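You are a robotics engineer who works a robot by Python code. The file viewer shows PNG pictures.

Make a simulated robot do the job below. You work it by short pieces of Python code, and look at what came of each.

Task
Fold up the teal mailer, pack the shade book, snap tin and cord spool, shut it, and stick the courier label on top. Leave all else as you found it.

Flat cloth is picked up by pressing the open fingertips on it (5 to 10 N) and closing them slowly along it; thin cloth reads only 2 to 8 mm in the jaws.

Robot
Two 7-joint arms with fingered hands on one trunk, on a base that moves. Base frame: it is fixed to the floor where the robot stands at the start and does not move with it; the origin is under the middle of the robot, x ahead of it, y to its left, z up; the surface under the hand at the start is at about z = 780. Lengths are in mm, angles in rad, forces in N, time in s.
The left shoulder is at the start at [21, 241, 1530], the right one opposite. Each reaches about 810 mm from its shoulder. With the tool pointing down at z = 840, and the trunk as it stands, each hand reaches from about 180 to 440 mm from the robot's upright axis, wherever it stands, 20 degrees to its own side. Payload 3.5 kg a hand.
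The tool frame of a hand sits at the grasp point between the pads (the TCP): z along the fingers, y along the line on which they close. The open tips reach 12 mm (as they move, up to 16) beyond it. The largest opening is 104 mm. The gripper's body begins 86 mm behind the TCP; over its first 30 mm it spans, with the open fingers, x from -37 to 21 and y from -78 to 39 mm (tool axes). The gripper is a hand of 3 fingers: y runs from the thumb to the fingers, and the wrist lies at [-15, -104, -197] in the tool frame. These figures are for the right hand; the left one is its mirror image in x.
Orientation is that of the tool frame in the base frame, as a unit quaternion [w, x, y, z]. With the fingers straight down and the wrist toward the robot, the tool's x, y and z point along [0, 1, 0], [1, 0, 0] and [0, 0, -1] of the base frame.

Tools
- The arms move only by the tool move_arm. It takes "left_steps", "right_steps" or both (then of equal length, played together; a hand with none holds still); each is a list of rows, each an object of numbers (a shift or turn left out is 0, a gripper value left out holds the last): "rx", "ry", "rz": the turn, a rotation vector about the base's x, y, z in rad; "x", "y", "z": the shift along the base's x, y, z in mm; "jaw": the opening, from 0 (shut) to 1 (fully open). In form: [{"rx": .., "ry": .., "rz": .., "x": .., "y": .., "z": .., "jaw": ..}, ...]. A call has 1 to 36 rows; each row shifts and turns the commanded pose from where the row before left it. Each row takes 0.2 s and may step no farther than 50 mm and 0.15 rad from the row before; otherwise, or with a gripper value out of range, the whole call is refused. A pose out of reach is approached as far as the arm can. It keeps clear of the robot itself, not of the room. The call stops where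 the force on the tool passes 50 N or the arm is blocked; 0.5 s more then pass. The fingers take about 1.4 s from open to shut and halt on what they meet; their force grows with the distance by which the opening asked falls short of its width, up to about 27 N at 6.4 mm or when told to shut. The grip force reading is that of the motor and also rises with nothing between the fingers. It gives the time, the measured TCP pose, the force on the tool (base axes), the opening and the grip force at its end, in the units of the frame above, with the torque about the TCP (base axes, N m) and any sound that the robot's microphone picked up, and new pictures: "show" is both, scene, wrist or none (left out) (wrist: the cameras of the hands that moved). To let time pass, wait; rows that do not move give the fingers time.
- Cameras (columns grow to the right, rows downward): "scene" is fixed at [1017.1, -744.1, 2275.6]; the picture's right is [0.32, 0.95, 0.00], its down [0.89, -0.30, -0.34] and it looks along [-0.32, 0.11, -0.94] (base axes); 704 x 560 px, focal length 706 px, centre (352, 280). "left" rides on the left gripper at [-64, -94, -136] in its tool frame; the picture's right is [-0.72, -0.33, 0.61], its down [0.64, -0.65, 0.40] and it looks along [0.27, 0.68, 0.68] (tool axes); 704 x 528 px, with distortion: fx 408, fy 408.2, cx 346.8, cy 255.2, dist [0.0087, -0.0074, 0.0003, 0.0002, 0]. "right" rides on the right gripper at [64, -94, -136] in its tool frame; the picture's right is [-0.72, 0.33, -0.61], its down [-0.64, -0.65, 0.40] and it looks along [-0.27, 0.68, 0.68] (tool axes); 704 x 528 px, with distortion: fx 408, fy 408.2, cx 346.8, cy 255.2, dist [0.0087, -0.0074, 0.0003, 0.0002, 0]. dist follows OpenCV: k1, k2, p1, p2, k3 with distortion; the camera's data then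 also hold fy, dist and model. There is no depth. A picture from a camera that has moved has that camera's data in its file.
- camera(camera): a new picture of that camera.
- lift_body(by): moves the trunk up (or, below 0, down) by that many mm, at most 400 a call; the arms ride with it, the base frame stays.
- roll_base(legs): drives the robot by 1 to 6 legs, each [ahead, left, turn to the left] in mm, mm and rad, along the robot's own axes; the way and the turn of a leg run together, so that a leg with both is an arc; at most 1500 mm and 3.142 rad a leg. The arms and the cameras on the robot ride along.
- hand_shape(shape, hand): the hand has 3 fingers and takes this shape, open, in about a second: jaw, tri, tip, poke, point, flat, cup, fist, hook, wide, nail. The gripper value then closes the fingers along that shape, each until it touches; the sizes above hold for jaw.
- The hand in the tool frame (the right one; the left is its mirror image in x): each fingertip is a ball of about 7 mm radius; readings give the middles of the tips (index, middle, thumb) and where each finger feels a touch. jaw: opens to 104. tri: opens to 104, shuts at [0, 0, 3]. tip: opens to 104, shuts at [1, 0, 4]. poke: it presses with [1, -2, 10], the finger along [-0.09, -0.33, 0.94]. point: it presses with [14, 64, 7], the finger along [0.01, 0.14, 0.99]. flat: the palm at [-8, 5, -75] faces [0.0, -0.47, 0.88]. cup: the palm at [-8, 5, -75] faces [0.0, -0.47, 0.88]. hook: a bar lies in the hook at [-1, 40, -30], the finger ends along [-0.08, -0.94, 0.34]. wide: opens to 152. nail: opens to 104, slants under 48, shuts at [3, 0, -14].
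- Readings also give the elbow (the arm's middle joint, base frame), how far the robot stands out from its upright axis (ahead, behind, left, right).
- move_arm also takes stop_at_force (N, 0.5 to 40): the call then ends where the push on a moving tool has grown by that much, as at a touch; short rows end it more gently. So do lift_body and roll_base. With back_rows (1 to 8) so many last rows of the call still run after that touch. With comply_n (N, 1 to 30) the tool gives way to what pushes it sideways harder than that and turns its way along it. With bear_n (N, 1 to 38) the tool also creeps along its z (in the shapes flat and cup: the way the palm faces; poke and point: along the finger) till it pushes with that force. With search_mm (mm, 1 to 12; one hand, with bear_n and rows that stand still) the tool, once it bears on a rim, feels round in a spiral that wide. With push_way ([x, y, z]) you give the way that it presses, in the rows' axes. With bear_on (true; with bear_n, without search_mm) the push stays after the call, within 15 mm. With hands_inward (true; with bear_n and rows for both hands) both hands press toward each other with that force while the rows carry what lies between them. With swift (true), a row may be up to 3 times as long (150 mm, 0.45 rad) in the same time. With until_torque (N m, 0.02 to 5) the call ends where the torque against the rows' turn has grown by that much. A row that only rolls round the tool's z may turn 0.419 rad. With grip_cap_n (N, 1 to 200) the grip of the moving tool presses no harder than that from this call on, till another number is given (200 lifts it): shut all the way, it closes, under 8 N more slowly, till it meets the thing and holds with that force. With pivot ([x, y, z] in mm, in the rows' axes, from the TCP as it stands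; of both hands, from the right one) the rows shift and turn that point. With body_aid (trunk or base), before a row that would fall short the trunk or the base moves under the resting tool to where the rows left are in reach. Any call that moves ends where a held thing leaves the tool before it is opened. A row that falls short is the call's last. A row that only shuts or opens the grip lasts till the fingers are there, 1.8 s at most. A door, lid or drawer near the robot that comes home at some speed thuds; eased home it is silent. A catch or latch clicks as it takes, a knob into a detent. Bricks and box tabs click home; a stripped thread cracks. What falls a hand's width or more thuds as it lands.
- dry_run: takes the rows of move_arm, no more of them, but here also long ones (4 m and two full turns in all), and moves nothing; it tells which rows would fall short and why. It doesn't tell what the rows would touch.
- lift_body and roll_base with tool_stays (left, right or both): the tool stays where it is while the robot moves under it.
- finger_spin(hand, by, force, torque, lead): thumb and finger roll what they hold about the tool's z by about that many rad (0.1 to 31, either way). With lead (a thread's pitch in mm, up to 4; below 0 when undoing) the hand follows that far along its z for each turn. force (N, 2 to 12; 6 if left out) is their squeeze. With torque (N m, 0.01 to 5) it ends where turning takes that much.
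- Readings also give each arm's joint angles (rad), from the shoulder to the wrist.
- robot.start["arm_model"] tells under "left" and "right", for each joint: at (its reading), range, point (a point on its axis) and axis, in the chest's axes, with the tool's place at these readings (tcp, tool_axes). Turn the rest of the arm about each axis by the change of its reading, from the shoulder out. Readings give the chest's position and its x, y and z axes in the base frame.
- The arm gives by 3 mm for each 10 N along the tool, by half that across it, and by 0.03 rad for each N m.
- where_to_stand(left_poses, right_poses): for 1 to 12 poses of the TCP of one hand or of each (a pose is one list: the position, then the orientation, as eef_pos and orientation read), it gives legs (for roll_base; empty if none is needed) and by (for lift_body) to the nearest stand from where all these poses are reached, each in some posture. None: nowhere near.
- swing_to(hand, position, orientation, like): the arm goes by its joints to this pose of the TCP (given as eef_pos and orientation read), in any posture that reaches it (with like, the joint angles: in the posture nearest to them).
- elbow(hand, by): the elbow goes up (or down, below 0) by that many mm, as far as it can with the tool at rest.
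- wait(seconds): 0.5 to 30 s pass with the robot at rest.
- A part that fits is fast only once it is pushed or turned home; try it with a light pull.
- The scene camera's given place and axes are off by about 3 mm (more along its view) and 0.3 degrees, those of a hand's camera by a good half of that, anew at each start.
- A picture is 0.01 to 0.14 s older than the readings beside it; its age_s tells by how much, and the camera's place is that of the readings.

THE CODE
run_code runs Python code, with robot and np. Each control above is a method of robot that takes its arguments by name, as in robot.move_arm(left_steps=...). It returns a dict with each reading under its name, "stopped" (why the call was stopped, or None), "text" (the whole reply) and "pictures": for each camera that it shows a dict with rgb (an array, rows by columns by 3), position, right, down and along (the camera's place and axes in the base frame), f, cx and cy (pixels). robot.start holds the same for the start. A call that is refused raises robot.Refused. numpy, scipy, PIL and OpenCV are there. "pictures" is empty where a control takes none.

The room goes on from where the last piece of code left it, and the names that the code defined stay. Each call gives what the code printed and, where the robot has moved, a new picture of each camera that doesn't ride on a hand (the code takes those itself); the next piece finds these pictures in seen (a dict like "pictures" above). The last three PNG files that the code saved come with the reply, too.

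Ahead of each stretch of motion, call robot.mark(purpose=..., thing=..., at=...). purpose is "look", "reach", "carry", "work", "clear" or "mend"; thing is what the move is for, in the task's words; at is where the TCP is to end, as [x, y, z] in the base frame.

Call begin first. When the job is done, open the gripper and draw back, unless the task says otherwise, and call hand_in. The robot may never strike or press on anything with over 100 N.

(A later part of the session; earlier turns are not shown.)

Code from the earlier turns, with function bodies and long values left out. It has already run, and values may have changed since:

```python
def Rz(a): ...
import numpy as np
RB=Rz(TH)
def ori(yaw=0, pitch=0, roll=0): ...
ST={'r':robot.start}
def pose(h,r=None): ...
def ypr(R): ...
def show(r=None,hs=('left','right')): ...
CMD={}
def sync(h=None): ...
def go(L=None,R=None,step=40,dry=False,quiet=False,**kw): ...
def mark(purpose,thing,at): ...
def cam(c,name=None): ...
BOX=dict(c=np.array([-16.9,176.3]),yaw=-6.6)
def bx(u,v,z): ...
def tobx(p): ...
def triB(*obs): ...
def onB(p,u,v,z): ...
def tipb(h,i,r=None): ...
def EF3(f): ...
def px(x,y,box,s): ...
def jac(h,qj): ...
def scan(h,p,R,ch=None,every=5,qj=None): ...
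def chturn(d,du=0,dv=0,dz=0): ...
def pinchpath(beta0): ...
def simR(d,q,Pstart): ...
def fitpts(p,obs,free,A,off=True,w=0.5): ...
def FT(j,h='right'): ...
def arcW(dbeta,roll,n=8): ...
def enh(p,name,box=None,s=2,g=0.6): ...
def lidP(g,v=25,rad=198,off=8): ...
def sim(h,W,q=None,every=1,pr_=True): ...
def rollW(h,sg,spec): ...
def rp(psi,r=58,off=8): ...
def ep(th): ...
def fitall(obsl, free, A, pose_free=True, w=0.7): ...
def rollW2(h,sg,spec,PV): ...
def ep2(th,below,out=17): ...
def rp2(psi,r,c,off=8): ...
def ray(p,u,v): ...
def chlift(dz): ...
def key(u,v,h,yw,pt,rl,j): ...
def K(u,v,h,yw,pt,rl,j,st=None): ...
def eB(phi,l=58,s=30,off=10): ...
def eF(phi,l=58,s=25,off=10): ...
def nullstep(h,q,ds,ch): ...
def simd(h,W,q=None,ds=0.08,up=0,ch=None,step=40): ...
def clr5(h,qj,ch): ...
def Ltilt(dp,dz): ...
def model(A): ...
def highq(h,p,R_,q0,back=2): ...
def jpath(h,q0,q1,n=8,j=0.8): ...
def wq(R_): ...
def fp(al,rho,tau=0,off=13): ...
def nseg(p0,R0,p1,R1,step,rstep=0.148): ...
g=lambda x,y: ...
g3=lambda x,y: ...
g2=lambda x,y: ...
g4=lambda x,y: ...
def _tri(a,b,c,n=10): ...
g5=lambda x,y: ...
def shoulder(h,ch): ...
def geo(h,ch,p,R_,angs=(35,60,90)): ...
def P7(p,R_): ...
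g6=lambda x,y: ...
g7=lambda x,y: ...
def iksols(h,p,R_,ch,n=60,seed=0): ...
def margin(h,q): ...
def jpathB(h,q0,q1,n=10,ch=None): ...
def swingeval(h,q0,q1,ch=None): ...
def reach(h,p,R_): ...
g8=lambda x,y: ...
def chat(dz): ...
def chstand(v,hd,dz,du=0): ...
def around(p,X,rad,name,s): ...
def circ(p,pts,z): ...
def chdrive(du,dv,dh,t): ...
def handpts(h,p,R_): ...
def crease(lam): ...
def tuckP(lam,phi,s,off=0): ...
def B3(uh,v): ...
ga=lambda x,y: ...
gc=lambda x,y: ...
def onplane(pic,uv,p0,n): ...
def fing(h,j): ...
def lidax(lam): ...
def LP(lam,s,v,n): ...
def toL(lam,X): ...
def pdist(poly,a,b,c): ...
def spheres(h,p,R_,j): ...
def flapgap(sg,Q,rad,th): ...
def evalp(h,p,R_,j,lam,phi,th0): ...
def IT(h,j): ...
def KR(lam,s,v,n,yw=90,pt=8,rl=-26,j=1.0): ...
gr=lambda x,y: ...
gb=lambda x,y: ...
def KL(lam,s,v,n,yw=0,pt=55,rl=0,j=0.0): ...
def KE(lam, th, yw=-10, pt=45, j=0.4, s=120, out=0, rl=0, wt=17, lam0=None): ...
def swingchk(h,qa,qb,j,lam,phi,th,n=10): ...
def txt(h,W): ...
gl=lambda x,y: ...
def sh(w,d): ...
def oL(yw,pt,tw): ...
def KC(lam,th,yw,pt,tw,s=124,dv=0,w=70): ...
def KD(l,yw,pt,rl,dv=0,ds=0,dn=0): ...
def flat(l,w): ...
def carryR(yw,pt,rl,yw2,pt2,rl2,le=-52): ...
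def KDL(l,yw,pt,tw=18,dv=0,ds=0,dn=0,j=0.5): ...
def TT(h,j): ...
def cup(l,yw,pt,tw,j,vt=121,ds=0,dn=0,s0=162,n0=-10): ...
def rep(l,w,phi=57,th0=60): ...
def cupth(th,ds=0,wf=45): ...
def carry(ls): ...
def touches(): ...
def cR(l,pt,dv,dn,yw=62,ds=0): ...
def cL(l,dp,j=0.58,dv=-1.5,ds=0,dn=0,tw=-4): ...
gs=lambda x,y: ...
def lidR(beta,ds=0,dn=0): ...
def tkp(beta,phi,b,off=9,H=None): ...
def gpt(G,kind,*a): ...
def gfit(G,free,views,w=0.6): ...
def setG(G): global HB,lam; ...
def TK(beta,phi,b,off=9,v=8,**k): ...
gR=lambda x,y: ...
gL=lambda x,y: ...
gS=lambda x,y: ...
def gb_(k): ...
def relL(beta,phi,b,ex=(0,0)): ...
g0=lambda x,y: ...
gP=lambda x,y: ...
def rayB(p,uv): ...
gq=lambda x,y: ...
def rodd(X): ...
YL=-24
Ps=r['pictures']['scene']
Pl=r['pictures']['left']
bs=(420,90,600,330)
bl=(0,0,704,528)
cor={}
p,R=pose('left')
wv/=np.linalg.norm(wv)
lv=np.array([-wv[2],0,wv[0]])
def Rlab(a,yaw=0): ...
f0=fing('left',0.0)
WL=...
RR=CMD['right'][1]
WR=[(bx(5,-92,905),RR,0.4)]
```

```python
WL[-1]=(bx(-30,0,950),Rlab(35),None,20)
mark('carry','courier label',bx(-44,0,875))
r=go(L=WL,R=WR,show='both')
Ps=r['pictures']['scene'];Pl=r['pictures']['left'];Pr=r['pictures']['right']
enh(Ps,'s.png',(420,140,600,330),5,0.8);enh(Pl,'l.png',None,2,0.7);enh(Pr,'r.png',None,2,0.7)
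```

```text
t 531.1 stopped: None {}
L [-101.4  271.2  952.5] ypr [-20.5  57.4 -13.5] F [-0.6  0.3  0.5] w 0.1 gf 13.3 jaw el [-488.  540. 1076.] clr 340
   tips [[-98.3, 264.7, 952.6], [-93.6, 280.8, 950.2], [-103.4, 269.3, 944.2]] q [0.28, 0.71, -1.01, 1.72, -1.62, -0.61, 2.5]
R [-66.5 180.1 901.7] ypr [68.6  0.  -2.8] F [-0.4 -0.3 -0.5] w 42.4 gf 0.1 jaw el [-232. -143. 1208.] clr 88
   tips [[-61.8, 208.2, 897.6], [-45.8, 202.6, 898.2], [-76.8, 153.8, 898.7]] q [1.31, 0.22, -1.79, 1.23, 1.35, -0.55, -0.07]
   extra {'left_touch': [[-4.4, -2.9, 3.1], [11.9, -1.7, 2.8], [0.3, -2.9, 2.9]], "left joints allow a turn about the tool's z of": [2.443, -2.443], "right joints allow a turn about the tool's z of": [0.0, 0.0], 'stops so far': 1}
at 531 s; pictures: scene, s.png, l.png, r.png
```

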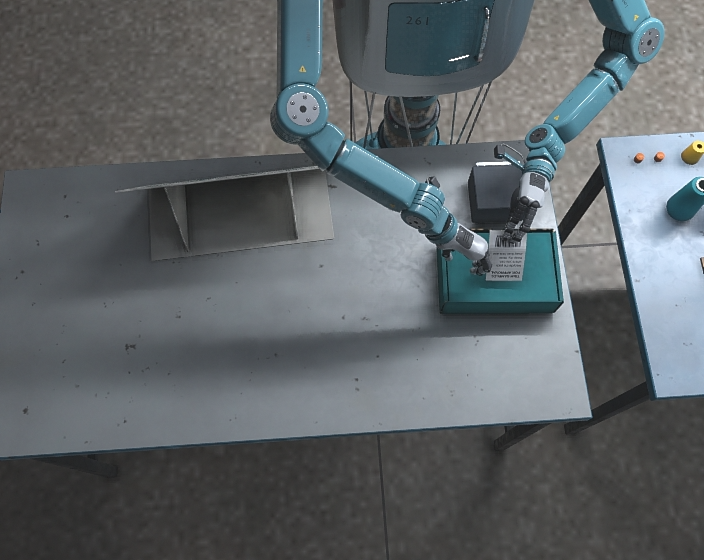

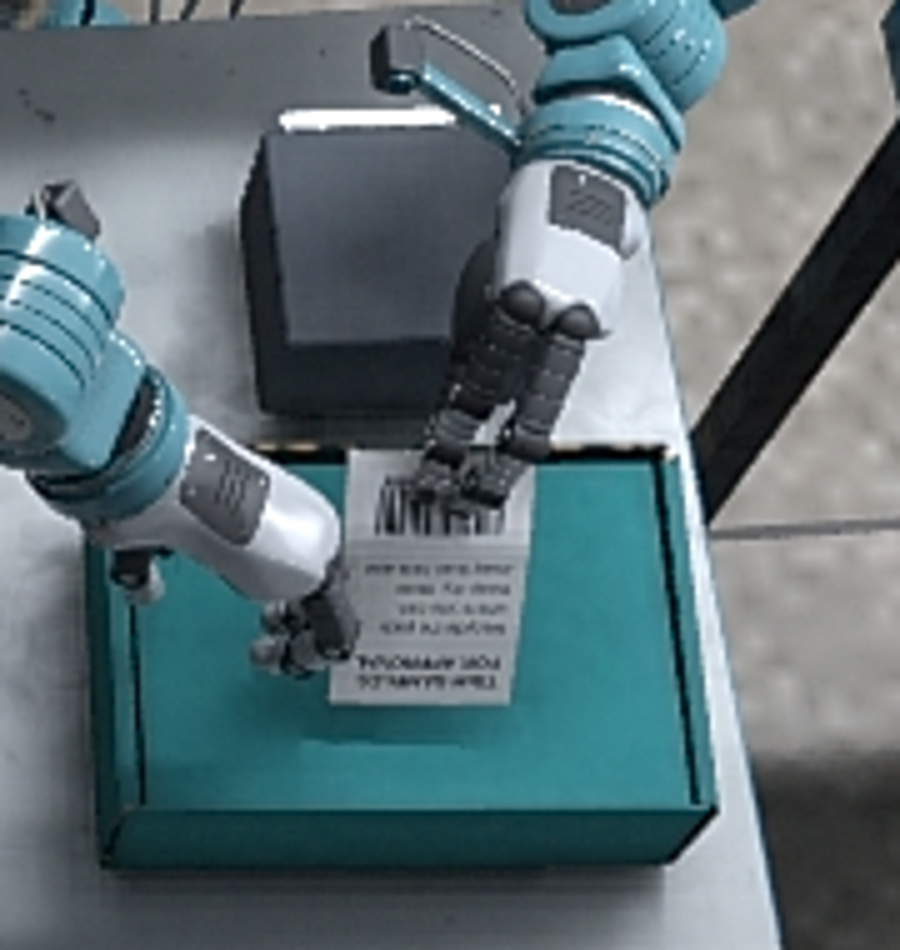

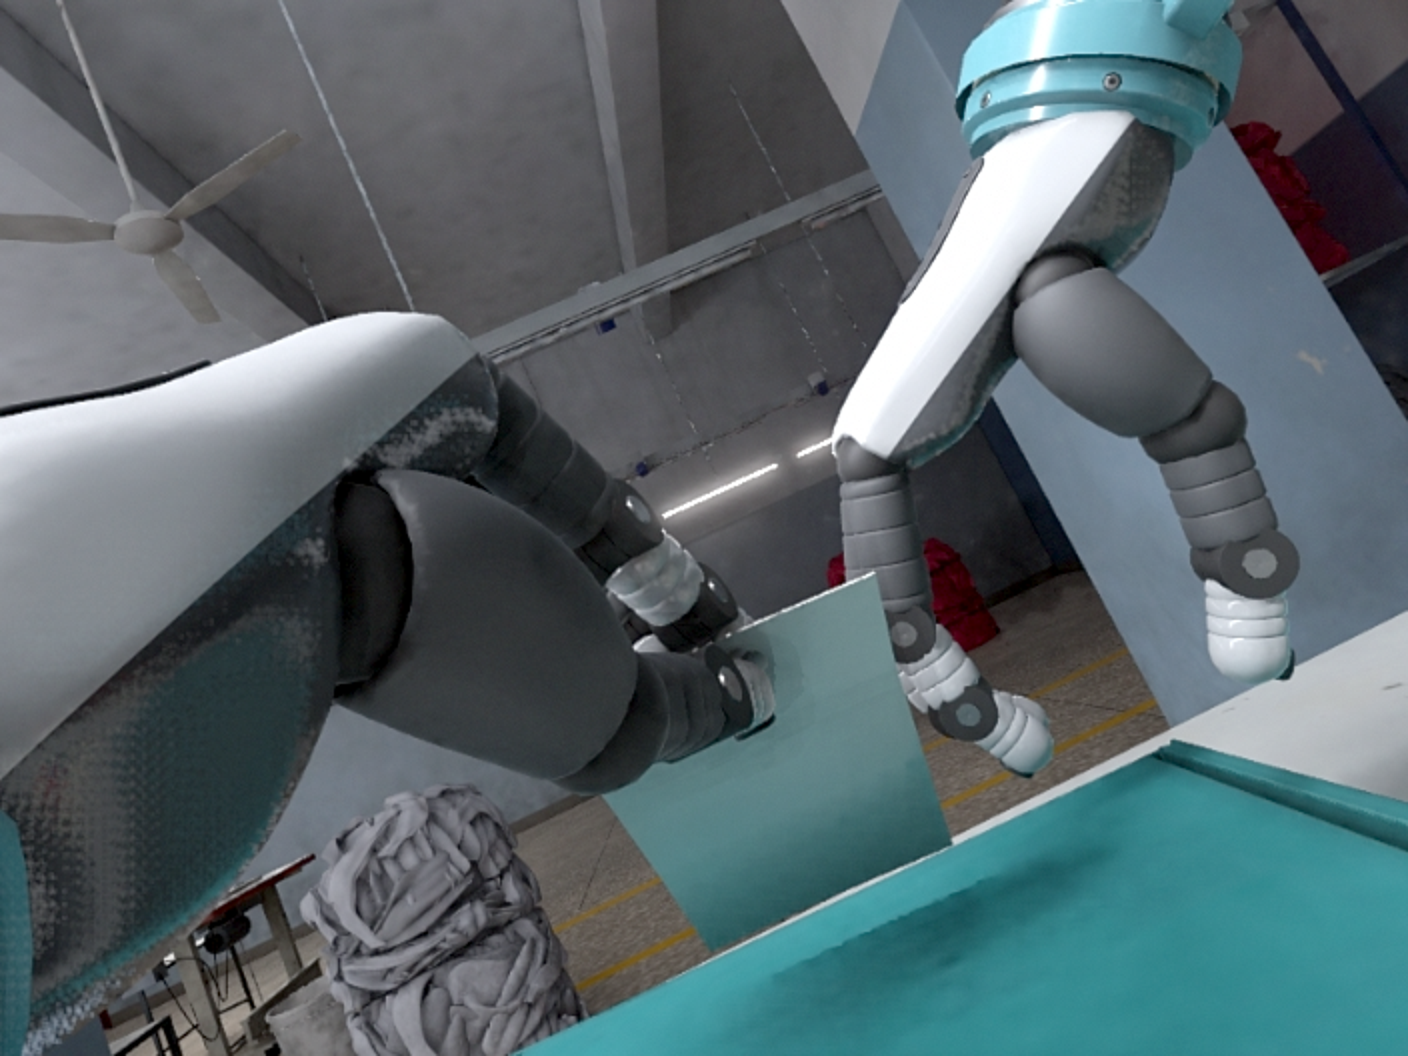

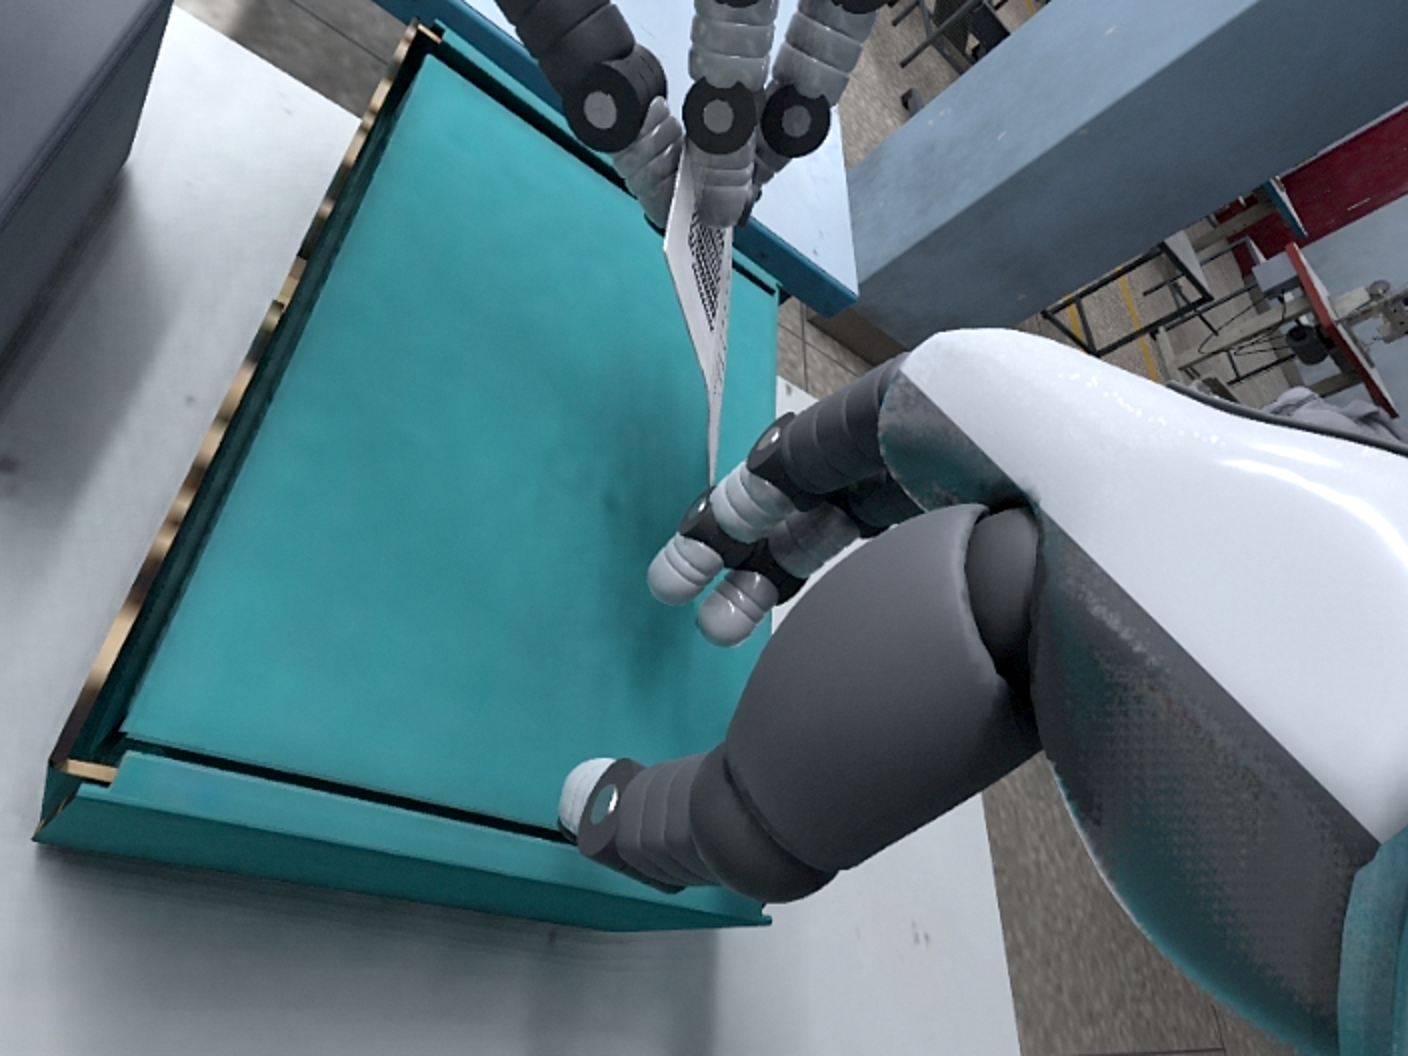

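```python
bs=(420,140,600,330)
cor={}
for n,a,b in [('nr',(349,451),(874,573)),('fr',(330,704),(951,846)),('fl',(510,706),(711,953))]:
    X,e=triB((Ps,*px(*a,bs,5)),(Pl,*px(*b,bl,2)));cor[n]=X;print(n,tobx(X).round(1),e)
X,e=triB((Pl,*px(874,573,bl,2)),(Pr,*px(665,250,bl,2)));print('nr L+R',tobx(X).round(1),e)
X,e=triB((Pl,*px(897,672,bl,2)),(Pr,*px(709,400,bl,2)));print('hinge r',tobx(X).round(1),e)
p,R=pose('left');print(tobx(p))
for n in cor: print(n,(R.T@(cor[n]-p)).round(1))
# lid corners in scene
for a in [(144,803),(697,803),(659,464)]: print(tobx(onB(Ps,*px(*a,bs,5),858)).round(1))
f=fing('right',0.4);pR,RRm=pose('right')
for k in 'im': 
    A=np.array([tobx(pR+RRm@t[:3]) for t in f[k]]);i=np.argmax(A[:,1]+f[k][:,3]);print(k,A[i].round(),f[k][i,3])
```

```text
nr [-42.  -36.7 956.5] [1.2, 1.2]
fr [ 39.  -36.6 876.8] [1.2, 1.2]
fl [ 41.1  38.3 878.2] [0.7, 0.7]
nr L+R [-41.1 -36.9 954.8] [2.3, 2.3]
hinge r [ -9.4 -37.6 931. ] [2.6, 2.6]
[-3.05122533e+01 -2.53006814e-01  9.52500000e+02]
nr [-38.1  -3.5   3.9]
fr [  6.9 -22.3 106.5]
fl [ 76.  -19.5  77.4]
[  75.6 -116.1  858. ]
[ 78.6 118.  858. ]
[-78.  119.1 858. ]
i [ 11. -54. 936.] 8.5
m [ 30. -54. 942.] 9.0
at 531 s; pictures: none, as the robot has not moved
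```

```python
WL=[(bx(-14,0,934),Rlab(36),None,12),(bx(-24,0,919),Rlab(37),None,9),(bx(-32,0,905),Rlab(39),None,8),(bx(-36.5,0,891),Rlab(40),None,7),(bx(-37.5,0,879),Rlab(41),None,6)]
print(txt('left',WL))
r=go(L=WL,show='both')
Ps=r['pictures']['scene'];Pl=r['pictures']['left'];Pr=cam('right')
enh(Ps,'s.png',(420,140,600,330),5,0.8);enh(Pl,'l.png',None,2,0.7);enh(Pr,'r.png',None,2,0.7)
```

```text
every row is in reach
t 534.2 stopped: None {}
L [-110.4  271.   878.6] ypr [-18.9  51.5 -14.9] F [-0.9  0.8  0.6] w 0.1 gf 14.2 jaw el [-486.  526. 1063.] clr 342
   tips [[-107.3, 264.5, 878.4], [-102.3, 279.9, 876.4], [-113.3, 269.2, 870.5]] q [0.29, 0.64, -1.09, 1.52, -1.72, -0.63, 2.66]
   extra {'left_touch': [[-5.0, -2.9, 2.6], [11.1, -2.3, 2.4], [-0.5, -2.2, 3.0]], "left joints allow a turn about the tool's z of": [2.443, -2.443], 'stops so far': 1}
at 534 s; pictures: scene, s.png, l.png, r.png
```

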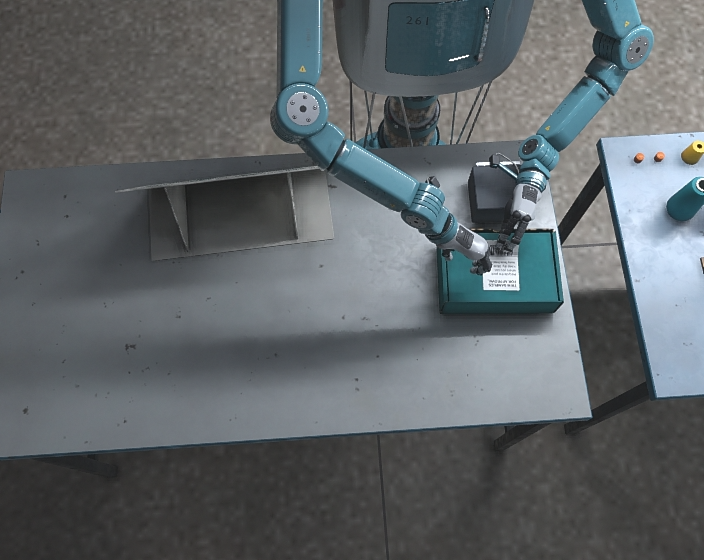

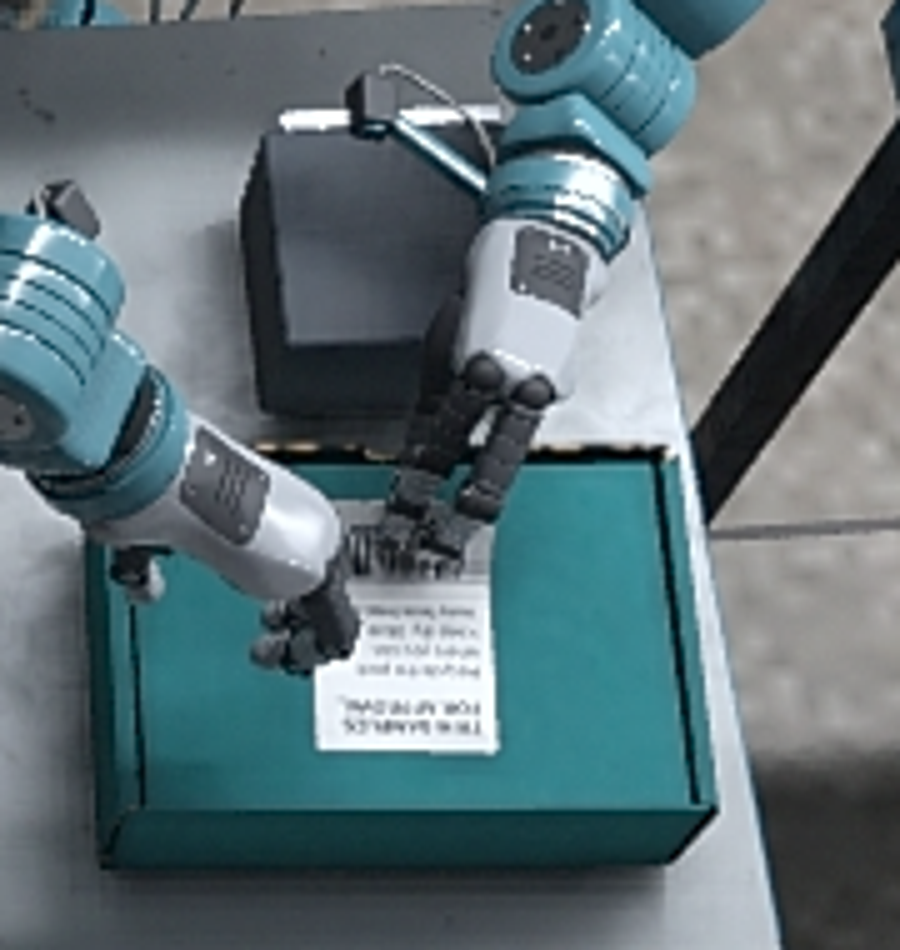

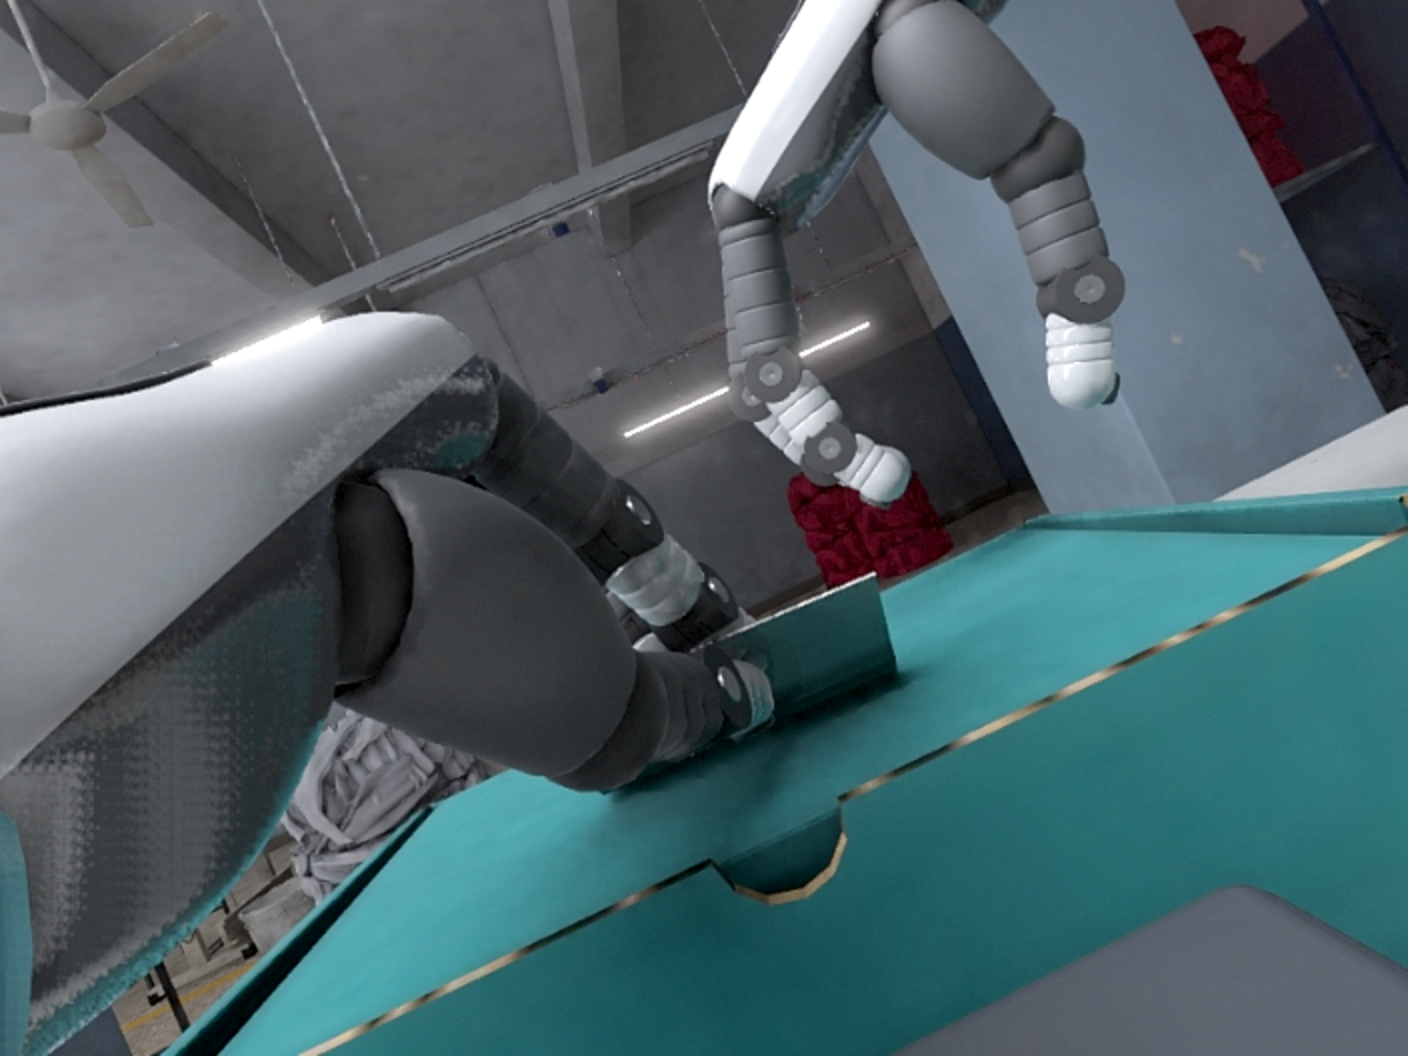

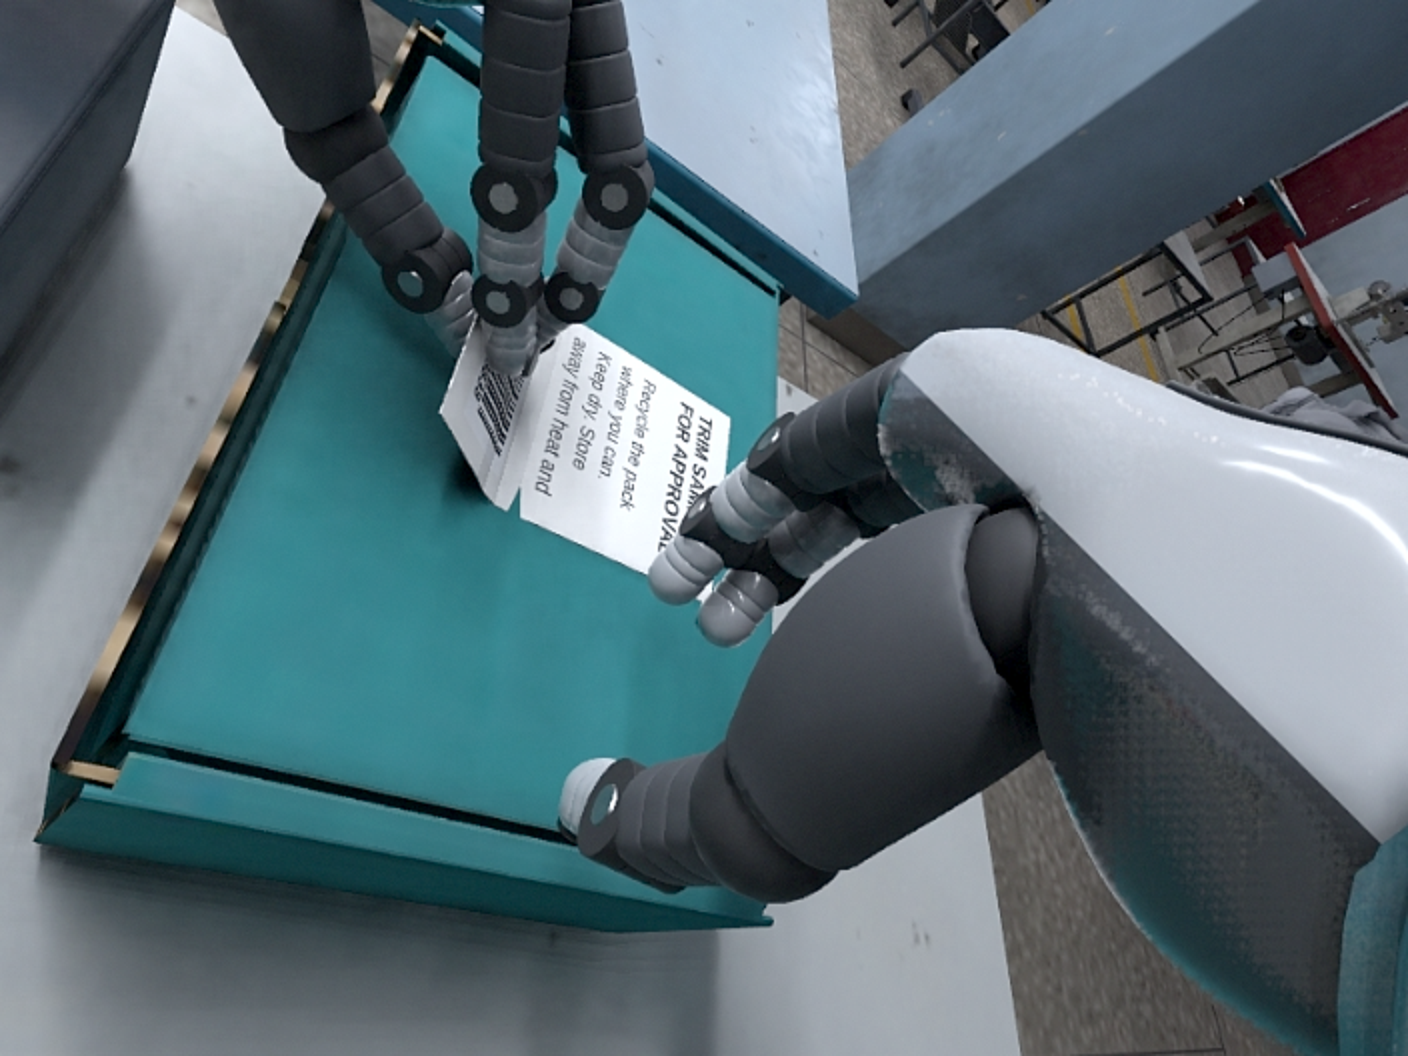

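```python
enh(Pr,'r0.png',(200,140,400,320),6,0.9)
for n,a in [('fr',(317,749)),('fl',(497,753)),('hl',(490,580))]: print(n,tobx(onB(Ps,*px(*a,bs,5),857)).round(1))
WR=[(bx(16,-25,888),RR,0.4,30),(bx(20,-3,876),RR,0.4,15)]
print(txt('right',WR+[(bx(20,-3,858),RR,0.4)]));simd('right',WR+[(bx(20,-3,860),RR,0.4)],ds=0)
sim('right',WR+[(bx(20,-3,860),RR,0.4)])
```

```text
fr [ 52.  -40.8 857. ]
fl [ 54.8  35.7 857. ]
hl [-24.6  40.1 857. ]
every row is in reach
clr,elz,wr_u,err [(91, 1203, -96, 0), (93, 1196, -92, 0), (99, 1190, -88, 0), (102, 1185, -86, 0), (109, 1180, -84, 0), (113, 1172, -84, 0)] [ 1.14 -0.24 -1.64  0.47  1.62 -0.57 -0.59]
0 [  9. -70. 118.] camB [-163.  138. 1032.] el [-233. -119. 1203.] toOther 173 sw 520 clr 91 e 0 [ 1.29  0.15 -1.78  1.13  1.38 -0.55 -0.1 ]
1 [ 12. -47. 112.] camB [-159.  161. 1026.] el [-237.  -92. 1196.] toOther 163 sw 536 clr 93 e 0 [ 1.27  0.06 -1.77  1.01  1.42 -0.55 -0.17]
2 [ 16. -25. 107.] camB [-155.  183. 1020.] el [-245.  -62. 1190.] toOther 156 sw 552 clr 99 e 0 [ 1.24 -0.04 -1.74  0.86  1.48 -0.56 -0.26]
3 [ 18. -14. 101.] camB [-153.  194. 1014.] el [-252.  -44. 1185.] toOther 154 sw 561 clr 102 e 0 [ 1.21 -0.1  -1.72  0.75  1.52 -0.56 -0.34]
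4 [20. -3. 95.] camB [-151.  205. 1008.] el [-261.  -21. 1180.] toOther 148 sw 571 clr 109 e 0 [ 1.18 -0.18 -1.68  0.61  1.57 -0.57 -0.45]
5 [20. -3. 79.] camB [-151.  205.  992.] el [-273.   -5. 1172.] toOther 139 sw 577 clr 113 e 0 [ 1.14 -0.24 -1.64  0.47  1.62 -0.57 -0.59]
at 534 s; pictures: scene, r0.png
```

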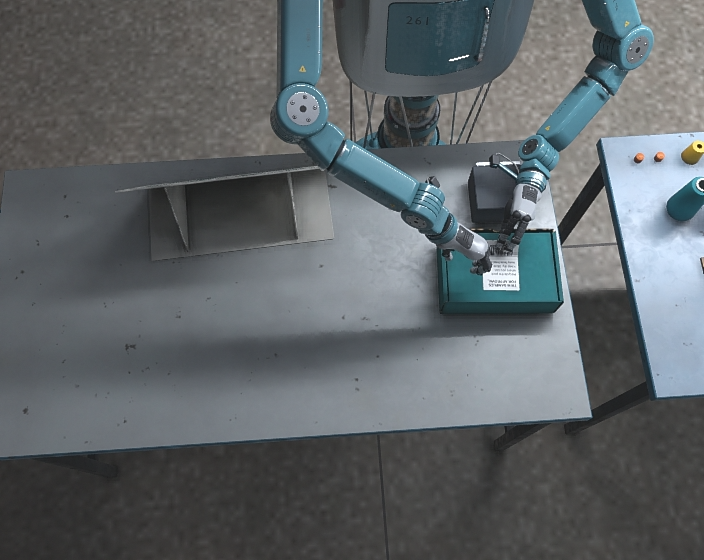

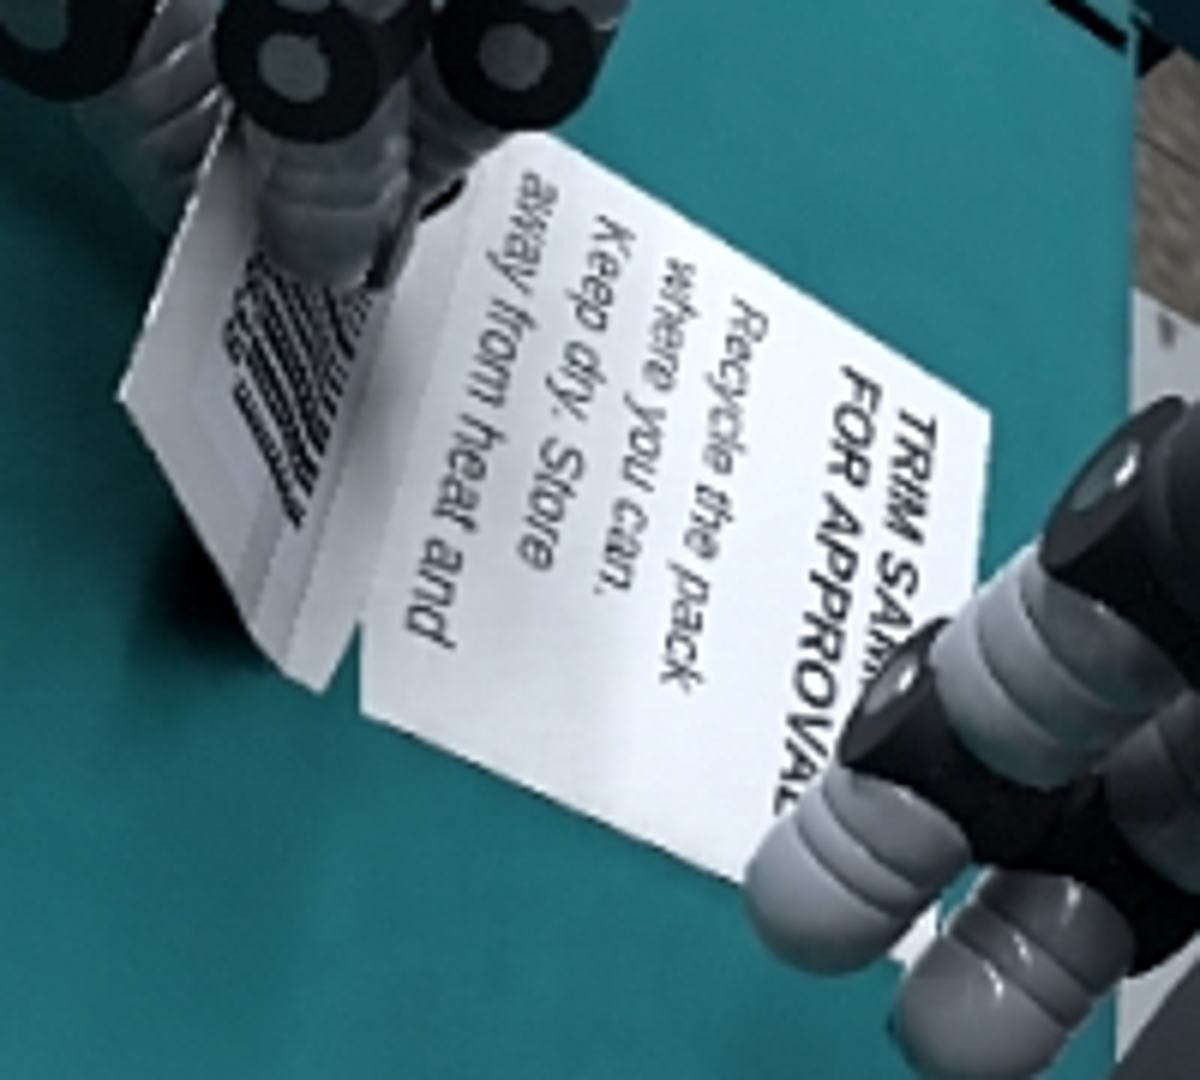

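```python
mark('reach','courier label',bx(17,-2,876))
r=go(R=[(bx(15,-25,888),RR,0.4,30),(bx(17,-2,875),RR,0.4,15)],quiet=True)
mark('work','courier label',bx(17,-2,864))
r=go(R=[(bx(17,-2,857),RR,0.4,2.5)],stop_at_force=8,show='both')
print([tipb('right',i) for i in range(3)])
Ps=r['pictures']['scene'];Pr=r['pictures']['right'];Pl=cam('left')
enh(Ps,'s.png',(420,140,600,330),5,0.8);enh(Pl,'l.png',None,2,0.7);enh(Pr,'r.png',None,2,0.7)
```

```text
t 537.0 stopped: stopped in row 4 (right hand): the force on the tool changed by as much as was asked; the commanded pose now lies on the row's line, as far along as the tool got {}
R [-53.  269.1 871.6] ypr [68.7  0.4 -2.6] F [ 0.1 -1.2  3.2] w 40.9 gf 0.1 jaw el [-262.  -19. 1176.] clr 107
   tips [[-48.4, 297.3, 867.7], [-32.4, 291.7, 868.3], [-63.3, 242.8, 868.4]] q [1.16, -0.19, -1.65, 0.59, 1.54, -0.57, -0.47]
   extra {'left_touch': [[-5.2, -3.0, 3.2], [12.9, -2.0, 3.2], [0.5, -3.6, 2.2]], 'right_touch': [[9.6, 29.2, 11.1], [-7.1, 26.7, 11.7], None], "right joints allow a turn about the tool's z of": [0.0, 0.0], 'stops so far': 1, 'stopped in row 4 (right hand)': "the force on the tool changed by as much as was asked; the commanded pose now lies on the row's line, as far along as the tool got"}
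[array([ 22. ,  26.7, 867.7]), array([ 38.1,  21.4, 868.3]), array([  8. , -28. , 868.4])]
at 537 s; pictures: scene, s.png, l.png, r.png
```

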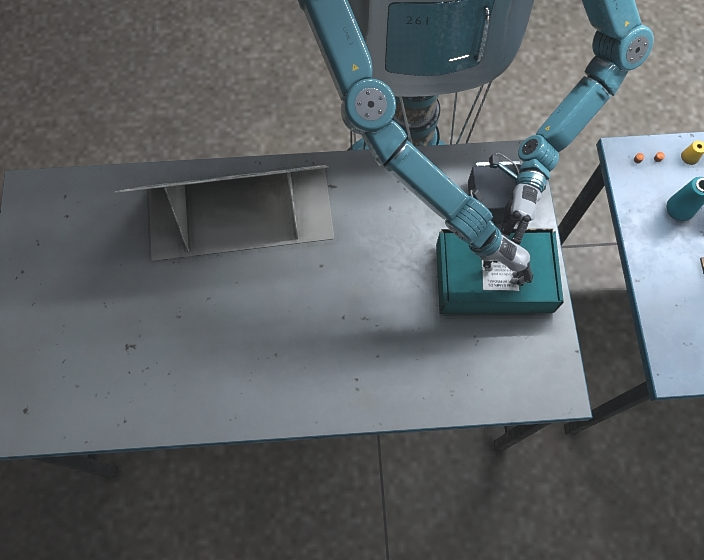

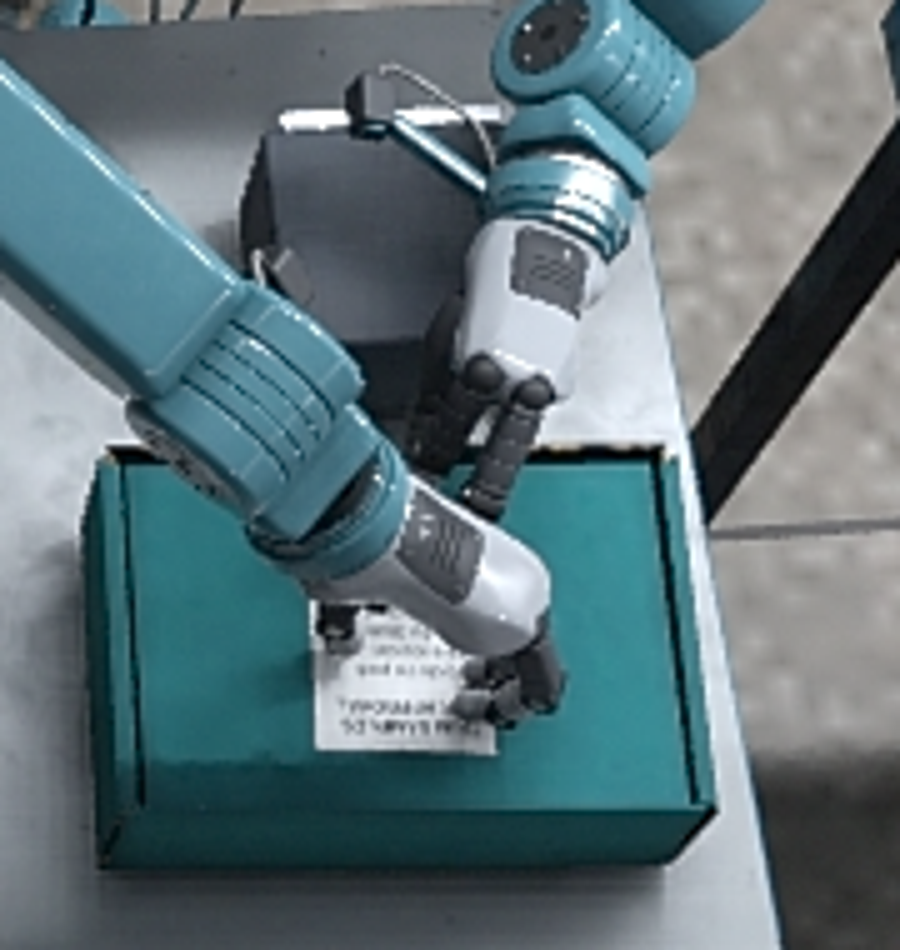

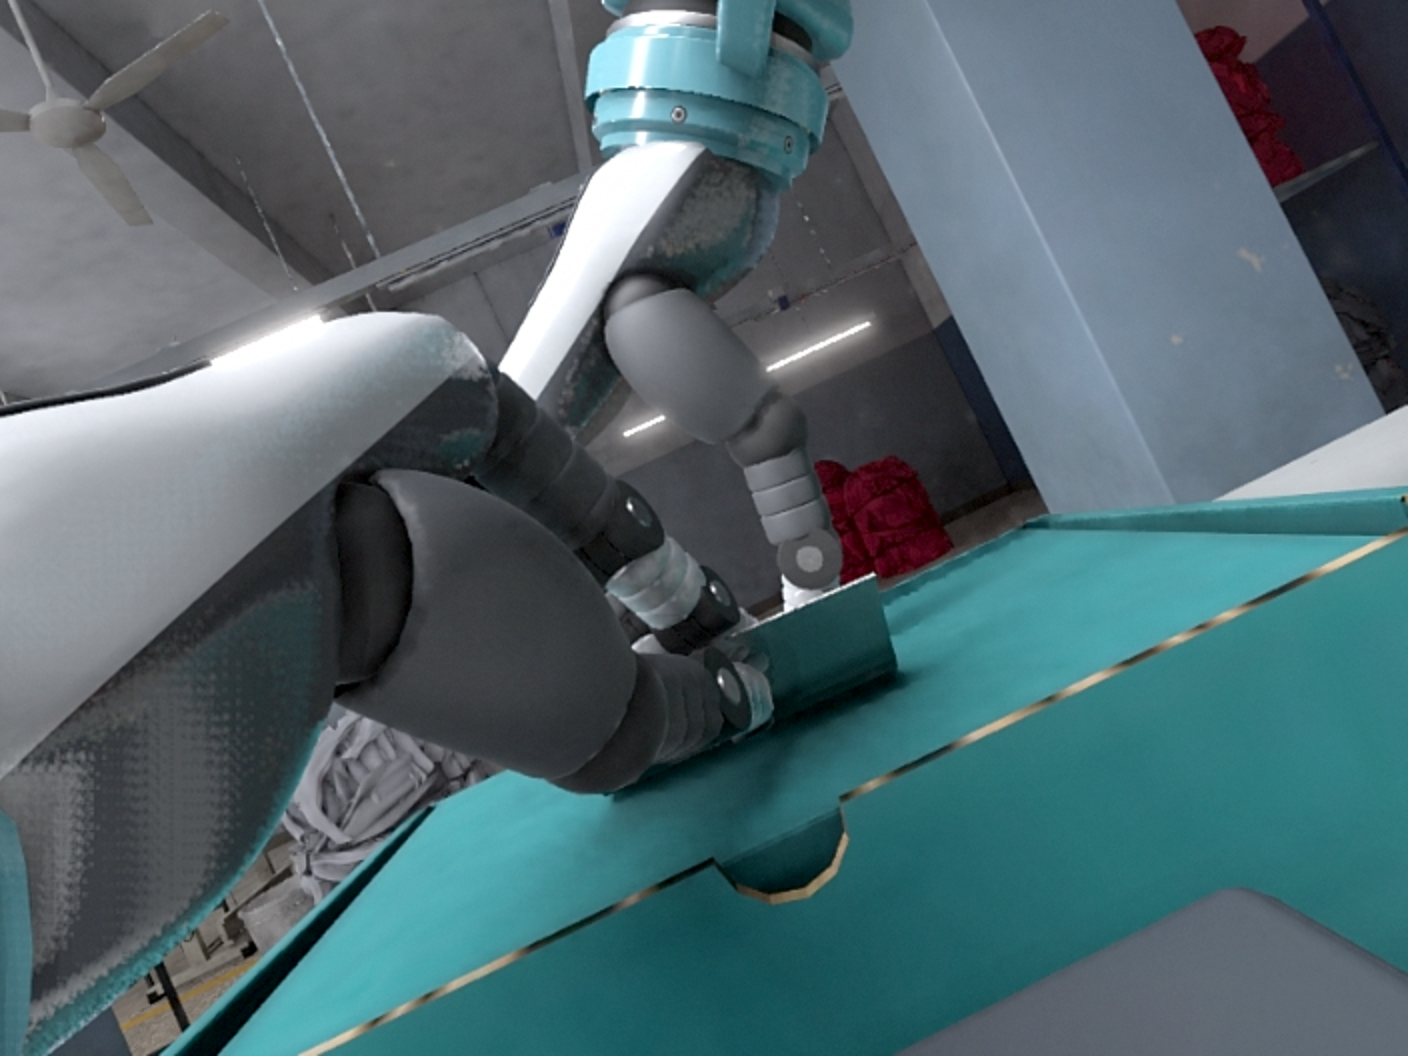

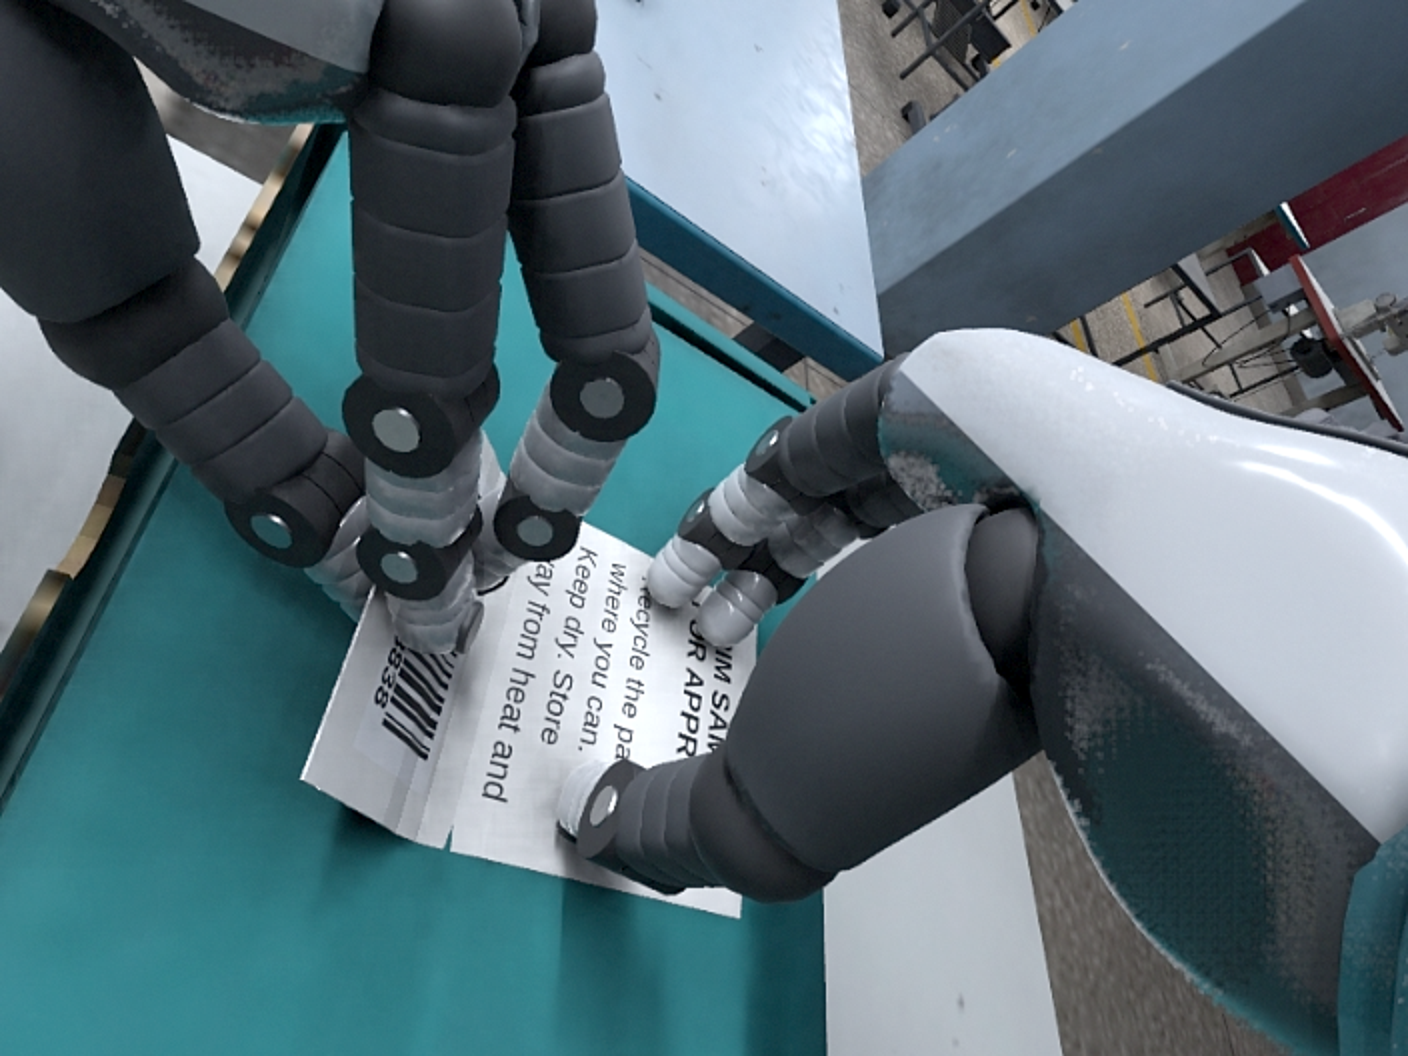

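```python
r=robot.move_arm(right_steps=[{},{},{},{},{}],bear_n=10,bear_on=True);ST['r']=r;sync('right');show(r,('right',))
p0,R0=CMD['left'];y=R0[:,1]
mark('clear','courier label',p0+[-45,0,35])
r=go(L=[(p0+y*2,R0,0.12),(p0+y*4,R0,0.15),(p0+y*5,R0,0.15)],show='none')
print(r['left_width'],(RB.T@np.array(r['right_ft_force'])).round(1))
Pr=cam('right');Pl=cam('left');enh(Pr,'r.png',(60,150,450,480),3,0.8);enh(Pl,'l.png',(250,200,550,450),4,0.7)
```

```text
t 538.5 stopped: None {}
R [-53.4 269.6 869.5] ypr [68.5  0.4 -2.8] F [ 0.9 -1.4 10.1] w 43.5 gf 2.6 jaw el [-265.  -14. 1174.] clr 108
   tips [[-48.5, 297.5, 866.3], [-32.4, 291.8, 866.8], [-63.8, 243.4, 866.3]] q [1.16, -0.2, -1.64, 0.56, 1.54, -0.58, -0.48]
   extra {'left_mean force': [0.94, 0.1, -1.64], 'left_touch': [[-4.5, -3.3, 2.7], [11.2, -2.1, 2.2], [0.1, -2.7, 2.8]], 'right_mean force': [-0.55, -0.82, 8.78], 'right_still pressing with': 10, 'right_touch': [[10.4, 29.4, 11.0], None, [3.9, -33.0, 11.9]], "right joints allow a turn about the tool's z of": [0.0, 0.0], 'stops so far': 1}
t 539.6 stopped: None {}
L [-105.4  269.9  882.2] ypr [-19.   51.5 -15.2] F [ 3.2 -0.4 -1.7] w 17.3 gf 0.1 jaw el [-481.  529. 1062.] clr 341
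   tips [[-96.4, 263.4, 891.4], [-90.5, 278.1, 888.2], [-116.6, 270.4, 865.7]] q [0.3, 0.64, -1.08, 1.52, -1.71, -0.62, 2.65]
   extra {'left_touch': [None, None, [1.5, -13.5, 1.8]], 'right_still pressing with': 10, 'right_touch': [[9.4, 27.4, 11.6], None, None], "left joints allow a turn about the tool's z of": [2.443, -2.443], 'stops so far': 1}
17.3 [-2.4 -0.6 11.1]
at 540 s; pictures: scene, r.png, l.png
```

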